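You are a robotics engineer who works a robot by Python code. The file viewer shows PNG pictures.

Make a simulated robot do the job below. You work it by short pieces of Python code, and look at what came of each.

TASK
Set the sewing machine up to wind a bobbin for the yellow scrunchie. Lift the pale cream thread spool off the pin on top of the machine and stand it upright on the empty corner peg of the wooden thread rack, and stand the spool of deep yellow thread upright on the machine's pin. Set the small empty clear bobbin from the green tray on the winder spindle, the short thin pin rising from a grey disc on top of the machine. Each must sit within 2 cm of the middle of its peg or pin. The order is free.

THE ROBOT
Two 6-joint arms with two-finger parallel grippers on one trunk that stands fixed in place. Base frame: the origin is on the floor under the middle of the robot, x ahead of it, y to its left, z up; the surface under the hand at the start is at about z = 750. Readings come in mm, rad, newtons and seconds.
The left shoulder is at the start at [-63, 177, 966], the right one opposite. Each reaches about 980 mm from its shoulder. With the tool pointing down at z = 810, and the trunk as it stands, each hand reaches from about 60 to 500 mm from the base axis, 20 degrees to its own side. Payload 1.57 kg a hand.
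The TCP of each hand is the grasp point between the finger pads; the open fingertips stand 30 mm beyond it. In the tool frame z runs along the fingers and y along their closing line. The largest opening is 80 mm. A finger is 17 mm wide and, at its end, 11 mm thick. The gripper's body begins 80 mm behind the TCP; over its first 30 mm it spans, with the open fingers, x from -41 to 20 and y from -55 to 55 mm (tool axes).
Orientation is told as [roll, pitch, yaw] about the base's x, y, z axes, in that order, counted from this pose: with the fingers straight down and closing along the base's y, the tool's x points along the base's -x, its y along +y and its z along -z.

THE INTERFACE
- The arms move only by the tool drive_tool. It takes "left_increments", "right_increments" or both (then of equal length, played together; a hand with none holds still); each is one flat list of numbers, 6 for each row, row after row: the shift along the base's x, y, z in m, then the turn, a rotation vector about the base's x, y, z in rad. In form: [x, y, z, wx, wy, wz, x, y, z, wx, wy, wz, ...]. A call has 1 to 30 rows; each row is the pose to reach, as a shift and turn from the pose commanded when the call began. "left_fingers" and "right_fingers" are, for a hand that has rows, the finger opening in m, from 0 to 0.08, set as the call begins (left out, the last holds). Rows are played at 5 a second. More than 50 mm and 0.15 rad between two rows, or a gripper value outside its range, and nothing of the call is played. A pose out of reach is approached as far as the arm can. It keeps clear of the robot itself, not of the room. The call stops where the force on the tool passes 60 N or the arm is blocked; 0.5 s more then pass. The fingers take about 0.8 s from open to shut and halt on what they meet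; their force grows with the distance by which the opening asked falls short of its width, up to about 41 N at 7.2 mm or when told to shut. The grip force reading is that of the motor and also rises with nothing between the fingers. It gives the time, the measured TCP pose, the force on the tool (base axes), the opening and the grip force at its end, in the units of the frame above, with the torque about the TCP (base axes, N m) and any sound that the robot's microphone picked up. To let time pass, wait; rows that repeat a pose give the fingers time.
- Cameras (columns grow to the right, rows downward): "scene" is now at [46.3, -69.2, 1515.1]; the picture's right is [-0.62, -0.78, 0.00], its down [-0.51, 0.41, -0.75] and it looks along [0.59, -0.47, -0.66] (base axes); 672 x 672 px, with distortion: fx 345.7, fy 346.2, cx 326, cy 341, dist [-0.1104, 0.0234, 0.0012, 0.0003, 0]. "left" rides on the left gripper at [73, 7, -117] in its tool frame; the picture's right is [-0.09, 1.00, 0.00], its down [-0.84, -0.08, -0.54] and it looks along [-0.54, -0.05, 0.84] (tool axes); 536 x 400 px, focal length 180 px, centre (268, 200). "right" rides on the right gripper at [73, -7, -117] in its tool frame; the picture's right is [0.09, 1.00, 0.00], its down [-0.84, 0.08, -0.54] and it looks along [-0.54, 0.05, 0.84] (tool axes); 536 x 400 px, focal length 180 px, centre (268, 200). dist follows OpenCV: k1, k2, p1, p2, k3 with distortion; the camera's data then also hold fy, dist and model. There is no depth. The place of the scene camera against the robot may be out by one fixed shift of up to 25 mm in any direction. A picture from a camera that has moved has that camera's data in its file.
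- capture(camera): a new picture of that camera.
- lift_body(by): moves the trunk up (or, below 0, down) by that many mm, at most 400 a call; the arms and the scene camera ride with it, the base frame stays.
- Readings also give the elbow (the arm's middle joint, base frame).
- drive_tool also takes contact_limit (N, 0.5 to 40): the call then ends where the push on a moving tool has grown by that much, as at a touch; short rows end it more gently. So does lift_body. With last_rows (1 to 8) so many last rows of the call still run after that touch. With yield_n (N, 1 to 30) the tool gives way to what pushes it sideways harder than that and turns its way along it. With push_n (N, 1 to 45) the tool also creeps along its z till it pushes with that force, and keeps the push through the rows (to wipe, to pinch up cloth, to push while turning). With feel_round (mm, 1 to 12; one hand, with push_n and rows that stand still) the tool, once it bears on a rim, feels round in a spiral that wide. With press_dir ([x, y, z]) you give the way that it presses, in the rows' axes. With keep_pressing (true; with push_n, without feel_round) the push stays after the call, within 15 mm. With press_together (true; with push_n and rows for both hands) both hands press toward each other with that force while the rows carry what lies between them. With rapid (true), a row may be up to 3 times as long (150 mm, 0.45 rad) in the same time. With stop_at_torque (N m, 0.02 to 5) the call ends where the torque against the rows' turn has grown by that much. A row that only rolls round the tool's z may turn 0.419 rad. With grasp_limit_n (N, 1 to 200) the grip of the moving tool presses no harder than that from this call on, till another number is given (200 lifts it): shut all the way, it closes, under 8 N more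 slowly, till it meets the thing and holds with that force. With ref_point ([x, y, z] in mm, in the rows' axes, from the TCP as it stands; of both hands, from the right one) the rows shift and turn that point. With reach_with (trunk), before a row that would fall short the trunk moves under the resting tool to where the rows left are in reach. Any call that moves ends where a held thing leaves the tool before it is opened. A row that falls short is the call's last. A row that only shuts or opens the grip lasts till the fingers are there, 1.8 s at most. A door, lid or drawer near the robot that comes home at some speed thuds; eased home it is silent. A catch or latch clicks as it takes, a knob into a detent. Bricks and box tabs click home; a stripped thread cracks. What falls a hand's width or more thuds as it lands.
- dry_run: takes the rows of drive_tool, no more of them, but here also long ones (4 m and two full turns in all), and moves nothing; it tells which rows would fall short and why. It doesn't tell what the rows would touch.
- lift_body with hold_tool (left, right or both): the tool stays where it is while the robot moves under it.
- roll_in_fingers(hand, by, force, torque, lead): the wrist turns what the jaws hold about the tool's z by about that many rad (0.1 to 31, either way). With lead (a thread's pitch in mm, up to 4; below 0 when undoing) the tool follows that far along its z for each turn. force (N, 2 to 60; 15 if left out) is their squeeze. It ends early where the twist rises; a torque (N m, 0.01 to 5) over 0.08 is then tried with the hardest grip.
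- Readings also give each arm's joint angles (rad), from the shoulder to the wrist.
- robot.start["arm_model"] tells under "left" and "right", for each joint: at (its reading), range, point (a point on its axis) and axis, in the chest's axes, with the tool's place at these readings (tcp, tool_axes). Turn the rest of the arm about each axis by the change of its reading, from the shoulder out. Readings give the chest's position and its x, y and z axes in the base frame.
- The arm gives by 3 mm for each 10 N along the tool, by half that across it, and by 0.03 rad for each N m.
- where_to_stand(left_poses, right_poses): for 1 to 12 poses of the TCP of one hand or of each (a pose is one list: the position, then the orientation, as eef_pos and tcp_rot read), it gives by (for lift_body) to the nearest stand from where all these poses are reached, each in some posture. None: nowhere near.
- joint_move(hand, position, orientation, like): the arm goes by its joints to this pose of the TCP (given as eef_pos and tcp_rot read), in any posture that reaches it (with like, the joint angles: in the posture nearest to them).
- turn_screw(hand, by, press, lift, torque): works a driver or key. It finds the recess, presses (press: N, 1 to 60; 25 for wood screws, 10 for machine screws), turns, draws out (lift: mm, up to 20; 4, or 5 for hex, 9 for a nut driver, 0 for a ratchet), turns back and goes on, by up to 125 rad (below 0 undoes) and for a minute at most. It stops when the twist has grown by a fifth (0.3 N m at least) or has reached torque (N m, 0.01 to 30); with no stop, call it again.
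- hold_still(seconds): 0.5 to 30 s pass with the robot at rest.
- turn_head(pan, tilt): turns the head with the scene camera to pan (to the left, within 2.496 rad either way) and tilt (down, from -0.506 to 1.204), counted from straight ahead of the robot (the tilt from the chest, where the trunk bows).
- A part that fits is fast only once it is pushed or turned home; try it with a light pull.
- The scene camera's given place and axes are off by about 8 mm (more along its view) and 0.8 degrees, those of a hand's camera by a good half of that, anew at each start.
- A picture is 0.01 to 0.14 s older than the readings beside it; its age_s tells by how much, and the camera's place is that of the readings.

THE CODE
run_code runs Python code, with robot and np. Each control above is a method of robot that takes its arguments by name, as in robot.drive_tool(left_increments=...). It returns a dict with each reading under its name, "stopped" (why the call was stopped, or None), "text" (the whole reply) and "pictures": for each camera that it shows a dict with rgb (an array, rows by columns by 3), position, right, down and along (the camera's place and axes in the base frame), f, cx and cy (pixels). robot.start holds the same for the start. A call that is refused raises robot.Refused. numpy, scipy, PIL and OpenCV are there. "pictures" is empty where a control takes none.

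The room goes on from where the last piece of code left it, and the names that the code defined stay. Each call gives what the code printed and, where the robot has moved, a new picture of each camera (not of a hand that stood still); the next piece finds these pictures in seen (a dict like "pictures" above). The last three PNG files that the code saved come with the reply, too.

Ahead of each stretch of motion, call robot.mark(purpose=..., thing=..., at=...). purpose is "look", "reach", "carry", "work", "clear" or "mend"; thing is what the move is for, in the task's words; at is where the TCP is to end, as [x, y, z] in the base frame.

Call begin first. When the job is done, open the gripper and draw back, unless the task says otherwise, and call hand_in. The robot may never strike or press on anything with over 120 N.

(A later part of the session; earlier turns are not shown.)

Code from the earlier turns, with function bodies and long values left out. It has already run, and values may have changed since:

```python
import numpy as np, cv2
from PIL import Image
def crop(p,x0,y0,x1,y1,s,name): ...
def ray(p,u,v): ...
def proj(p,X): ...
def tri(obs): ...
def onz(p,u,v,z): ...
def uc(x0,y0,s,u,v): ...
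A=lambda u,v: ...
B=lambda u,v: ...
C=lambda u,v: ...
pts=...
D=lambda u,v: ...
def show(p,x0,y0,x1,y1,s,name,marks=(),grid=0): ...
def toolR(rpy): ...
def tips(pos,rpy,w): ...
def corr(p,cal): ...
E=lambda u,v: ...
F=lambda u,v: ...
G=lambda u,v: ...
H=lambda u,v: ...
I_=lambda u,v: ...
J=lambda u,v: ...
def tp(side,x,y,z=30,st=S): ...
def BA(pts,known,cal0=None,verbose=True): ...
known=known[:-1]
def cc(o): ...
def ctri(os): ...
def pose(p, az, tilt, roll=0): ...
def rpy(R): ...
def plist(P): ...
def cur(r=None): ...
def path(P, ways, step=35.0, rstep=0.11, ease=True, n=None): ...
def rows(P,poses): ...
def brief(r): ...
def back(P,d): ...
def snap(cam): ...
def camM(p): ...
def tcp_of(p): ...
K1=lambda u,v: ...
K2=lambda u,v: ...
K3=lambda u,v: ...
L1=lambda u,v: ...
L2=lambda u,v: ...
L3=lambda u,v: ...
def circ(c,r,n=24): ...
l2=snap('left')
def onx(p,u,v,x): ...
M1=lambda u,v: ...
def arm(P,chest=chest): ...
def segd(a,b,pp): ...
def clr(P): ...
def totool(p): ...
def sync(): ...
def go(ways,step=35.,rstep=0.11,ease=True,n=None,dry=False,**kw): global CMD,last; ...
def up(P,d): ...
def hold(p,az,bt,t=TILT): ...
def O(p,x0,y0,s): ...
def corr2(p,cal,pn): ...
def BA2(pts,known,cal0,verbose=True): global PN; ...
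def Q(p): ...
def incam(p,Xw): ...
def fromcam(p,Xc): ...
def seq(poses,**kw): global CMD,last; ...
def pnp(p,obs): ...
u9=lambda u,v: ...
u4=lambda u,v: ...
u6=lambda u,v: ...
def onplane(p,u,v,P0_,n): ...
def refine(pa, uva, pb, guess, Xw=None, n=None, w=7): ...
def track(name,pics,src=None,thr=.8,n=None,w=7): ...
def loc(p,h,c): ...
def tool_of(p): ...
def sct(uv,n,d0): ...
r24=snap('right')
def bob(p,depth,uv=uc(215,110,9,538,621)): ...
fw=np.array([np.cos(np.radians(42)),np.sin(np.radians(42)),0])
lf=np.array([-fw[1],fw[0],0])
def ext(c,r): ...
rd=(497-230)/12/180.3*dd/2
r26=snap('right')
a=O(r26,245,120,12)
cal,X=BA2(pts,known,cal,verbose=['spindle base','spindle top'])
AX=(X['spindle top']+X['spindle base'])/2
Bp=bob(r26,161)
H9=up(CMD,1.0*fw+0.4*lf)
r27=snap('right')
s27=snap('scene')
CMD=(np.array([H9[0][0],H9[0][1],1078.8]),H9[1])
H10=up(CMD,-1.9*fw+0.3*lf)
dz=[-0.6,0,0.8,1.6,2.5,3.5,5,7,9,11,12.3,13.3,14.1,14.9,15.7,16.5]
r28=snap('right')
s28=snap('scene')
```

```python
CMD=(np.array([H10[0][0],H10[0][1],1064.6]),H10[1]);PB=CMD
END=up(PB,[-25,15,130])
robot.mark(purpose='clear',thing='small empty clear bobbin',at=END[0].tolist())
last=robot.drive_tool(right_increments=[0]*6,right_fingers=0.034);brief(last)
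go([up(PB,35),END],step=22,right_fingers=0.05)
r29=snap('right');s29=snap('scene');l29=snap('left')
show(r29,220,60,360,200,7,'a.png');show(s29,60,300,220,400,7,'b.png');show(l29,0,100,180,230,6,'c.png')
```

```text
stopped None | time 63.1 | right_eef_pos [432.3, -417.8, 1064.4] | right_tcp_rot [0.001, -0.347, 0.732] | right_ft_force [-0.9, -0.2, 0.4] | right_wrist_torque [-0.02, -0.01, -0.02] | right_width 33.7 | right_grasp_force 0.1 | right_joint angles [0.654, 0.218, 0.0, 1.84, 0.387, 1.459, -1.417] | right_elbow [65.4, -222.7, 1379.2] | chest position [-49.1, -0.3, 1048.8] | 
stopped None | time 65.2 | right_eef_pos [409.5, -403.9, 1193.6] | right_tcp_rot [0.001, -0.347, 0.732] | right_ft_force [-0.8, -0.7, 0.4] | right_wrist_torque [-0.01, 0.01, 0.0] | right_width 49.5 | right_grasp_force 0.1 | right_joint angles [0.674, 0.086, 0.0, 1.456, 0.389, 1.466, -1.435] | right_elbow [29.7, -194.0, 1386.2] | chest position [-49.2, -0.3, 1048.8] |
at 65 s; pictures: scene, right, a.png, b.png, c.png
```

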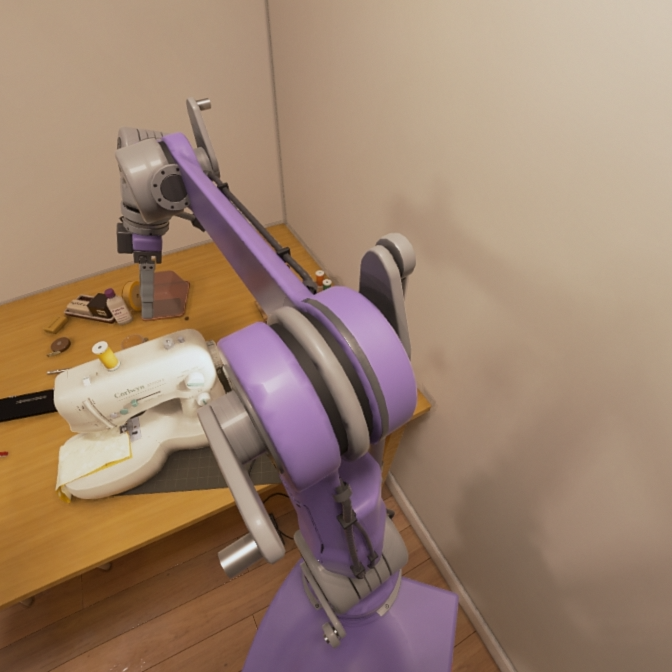

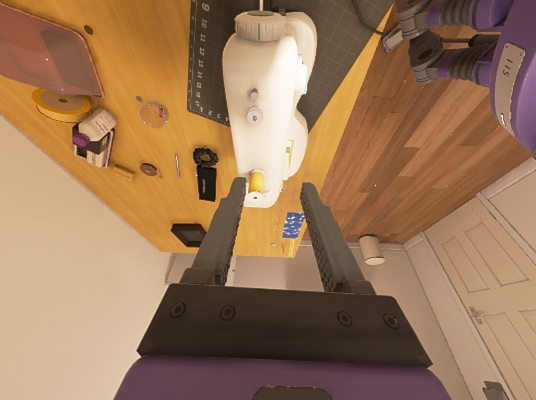

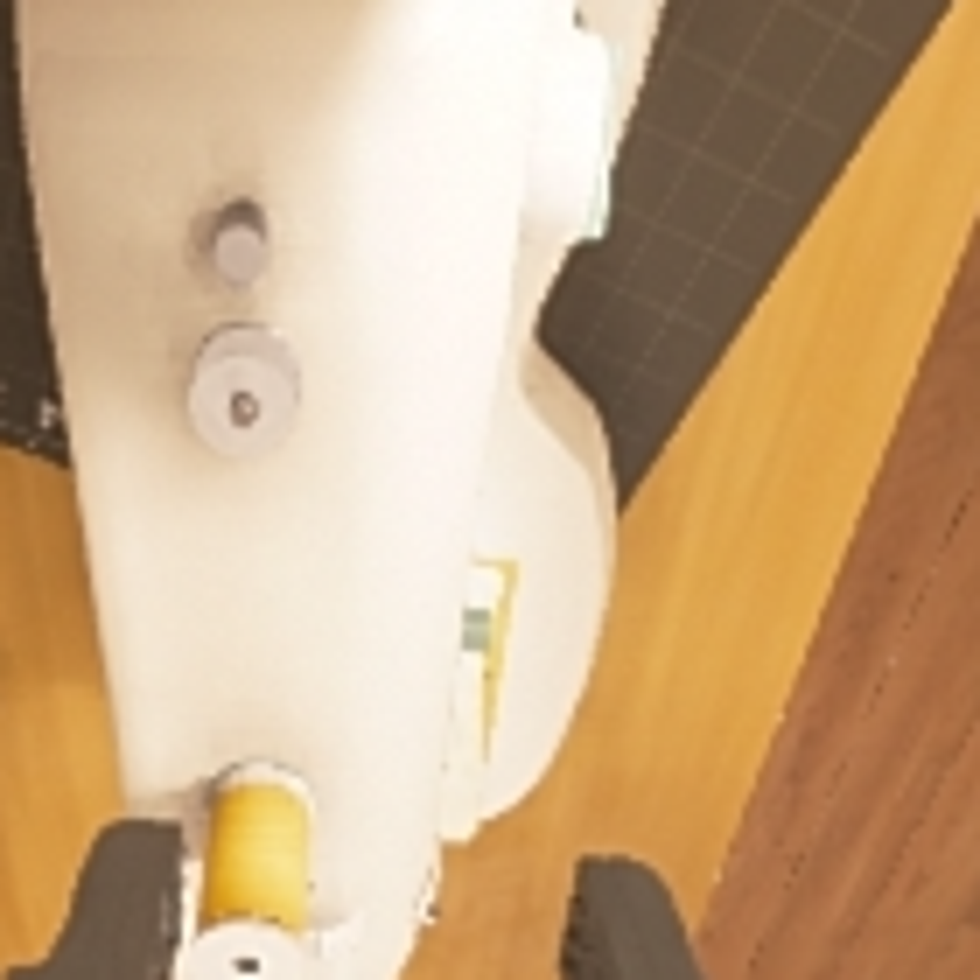

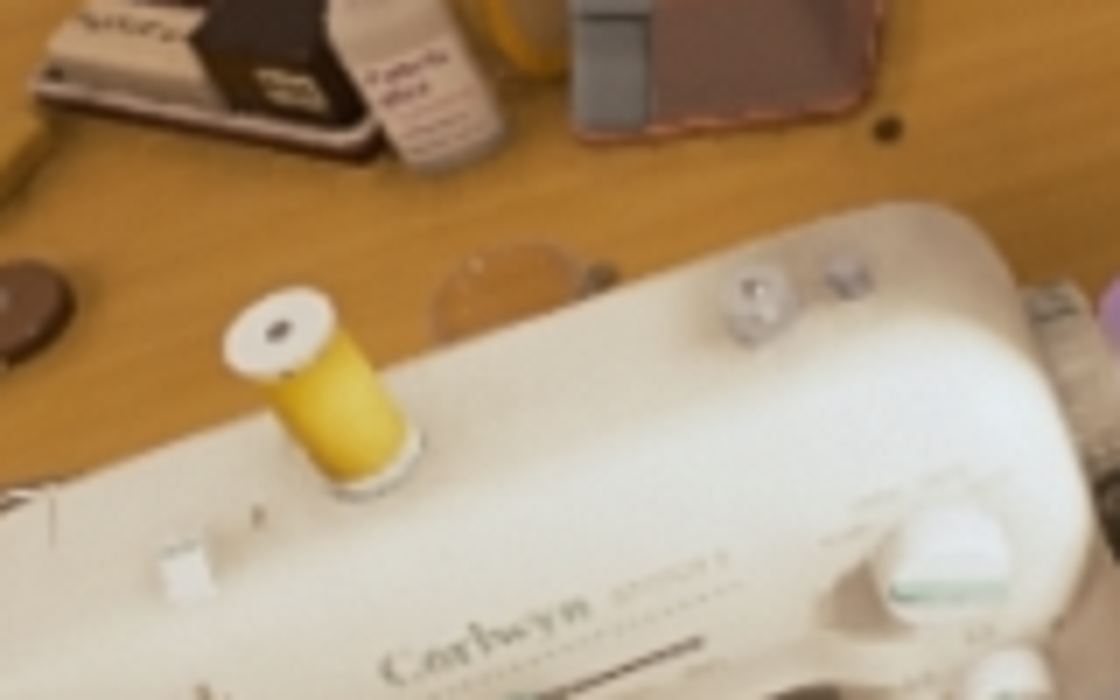

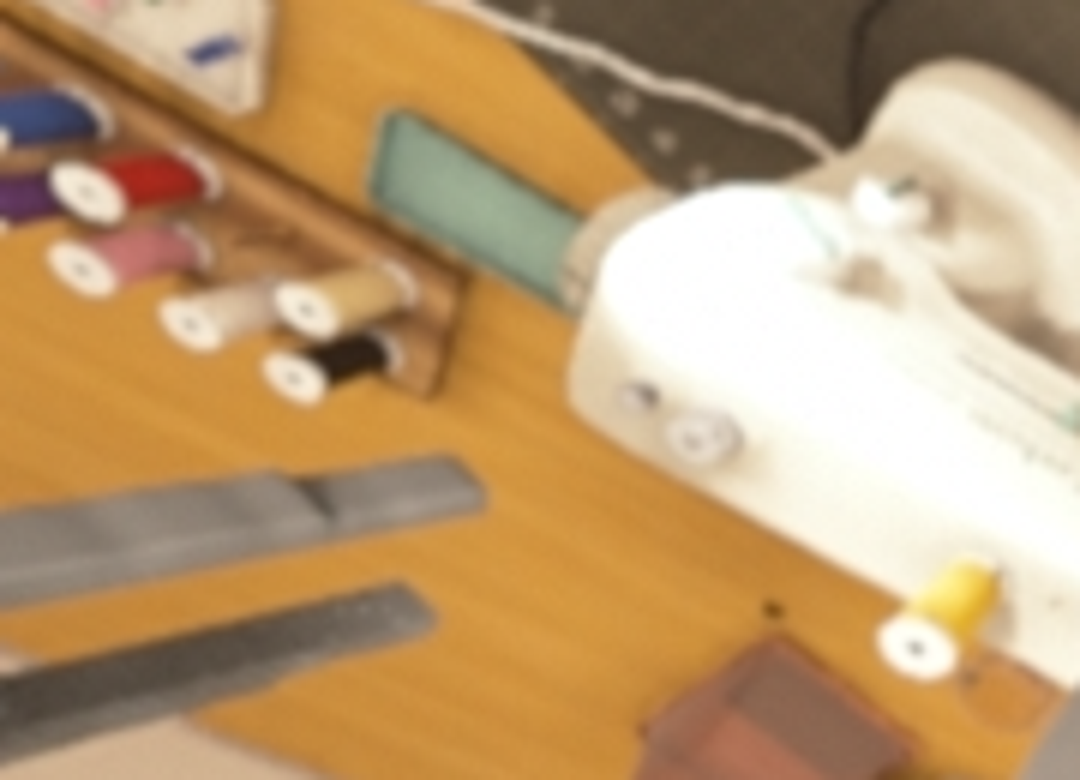

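```python
im=np.hstack([s[0:190,0:170] for s in (l2['rgb'],l29['rgb'])]);Image.fromarray(im).resize((1360,760),Image.BICUBIC).save('a.png')
```

```text
at 65 s; pictures: a.png
```

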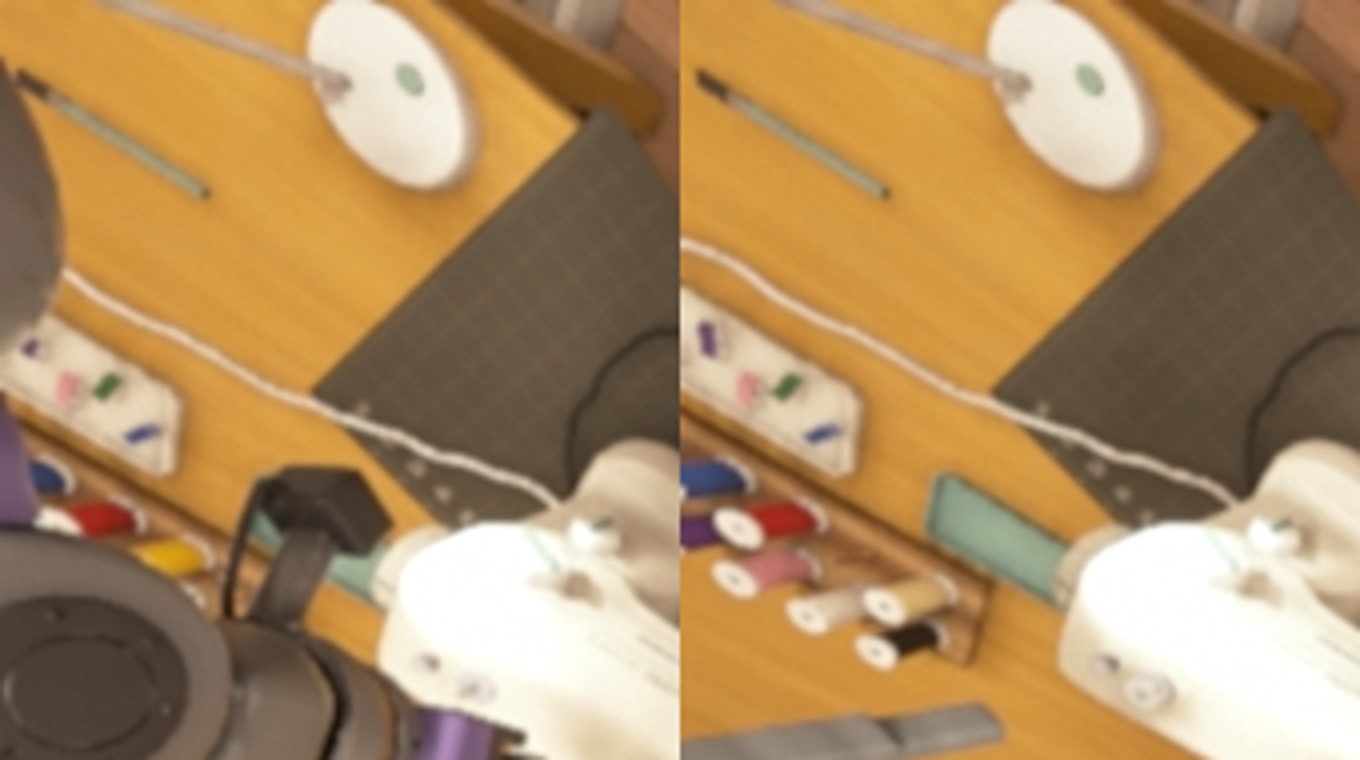

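Request:
hand_in()

```text
Handed in.
```

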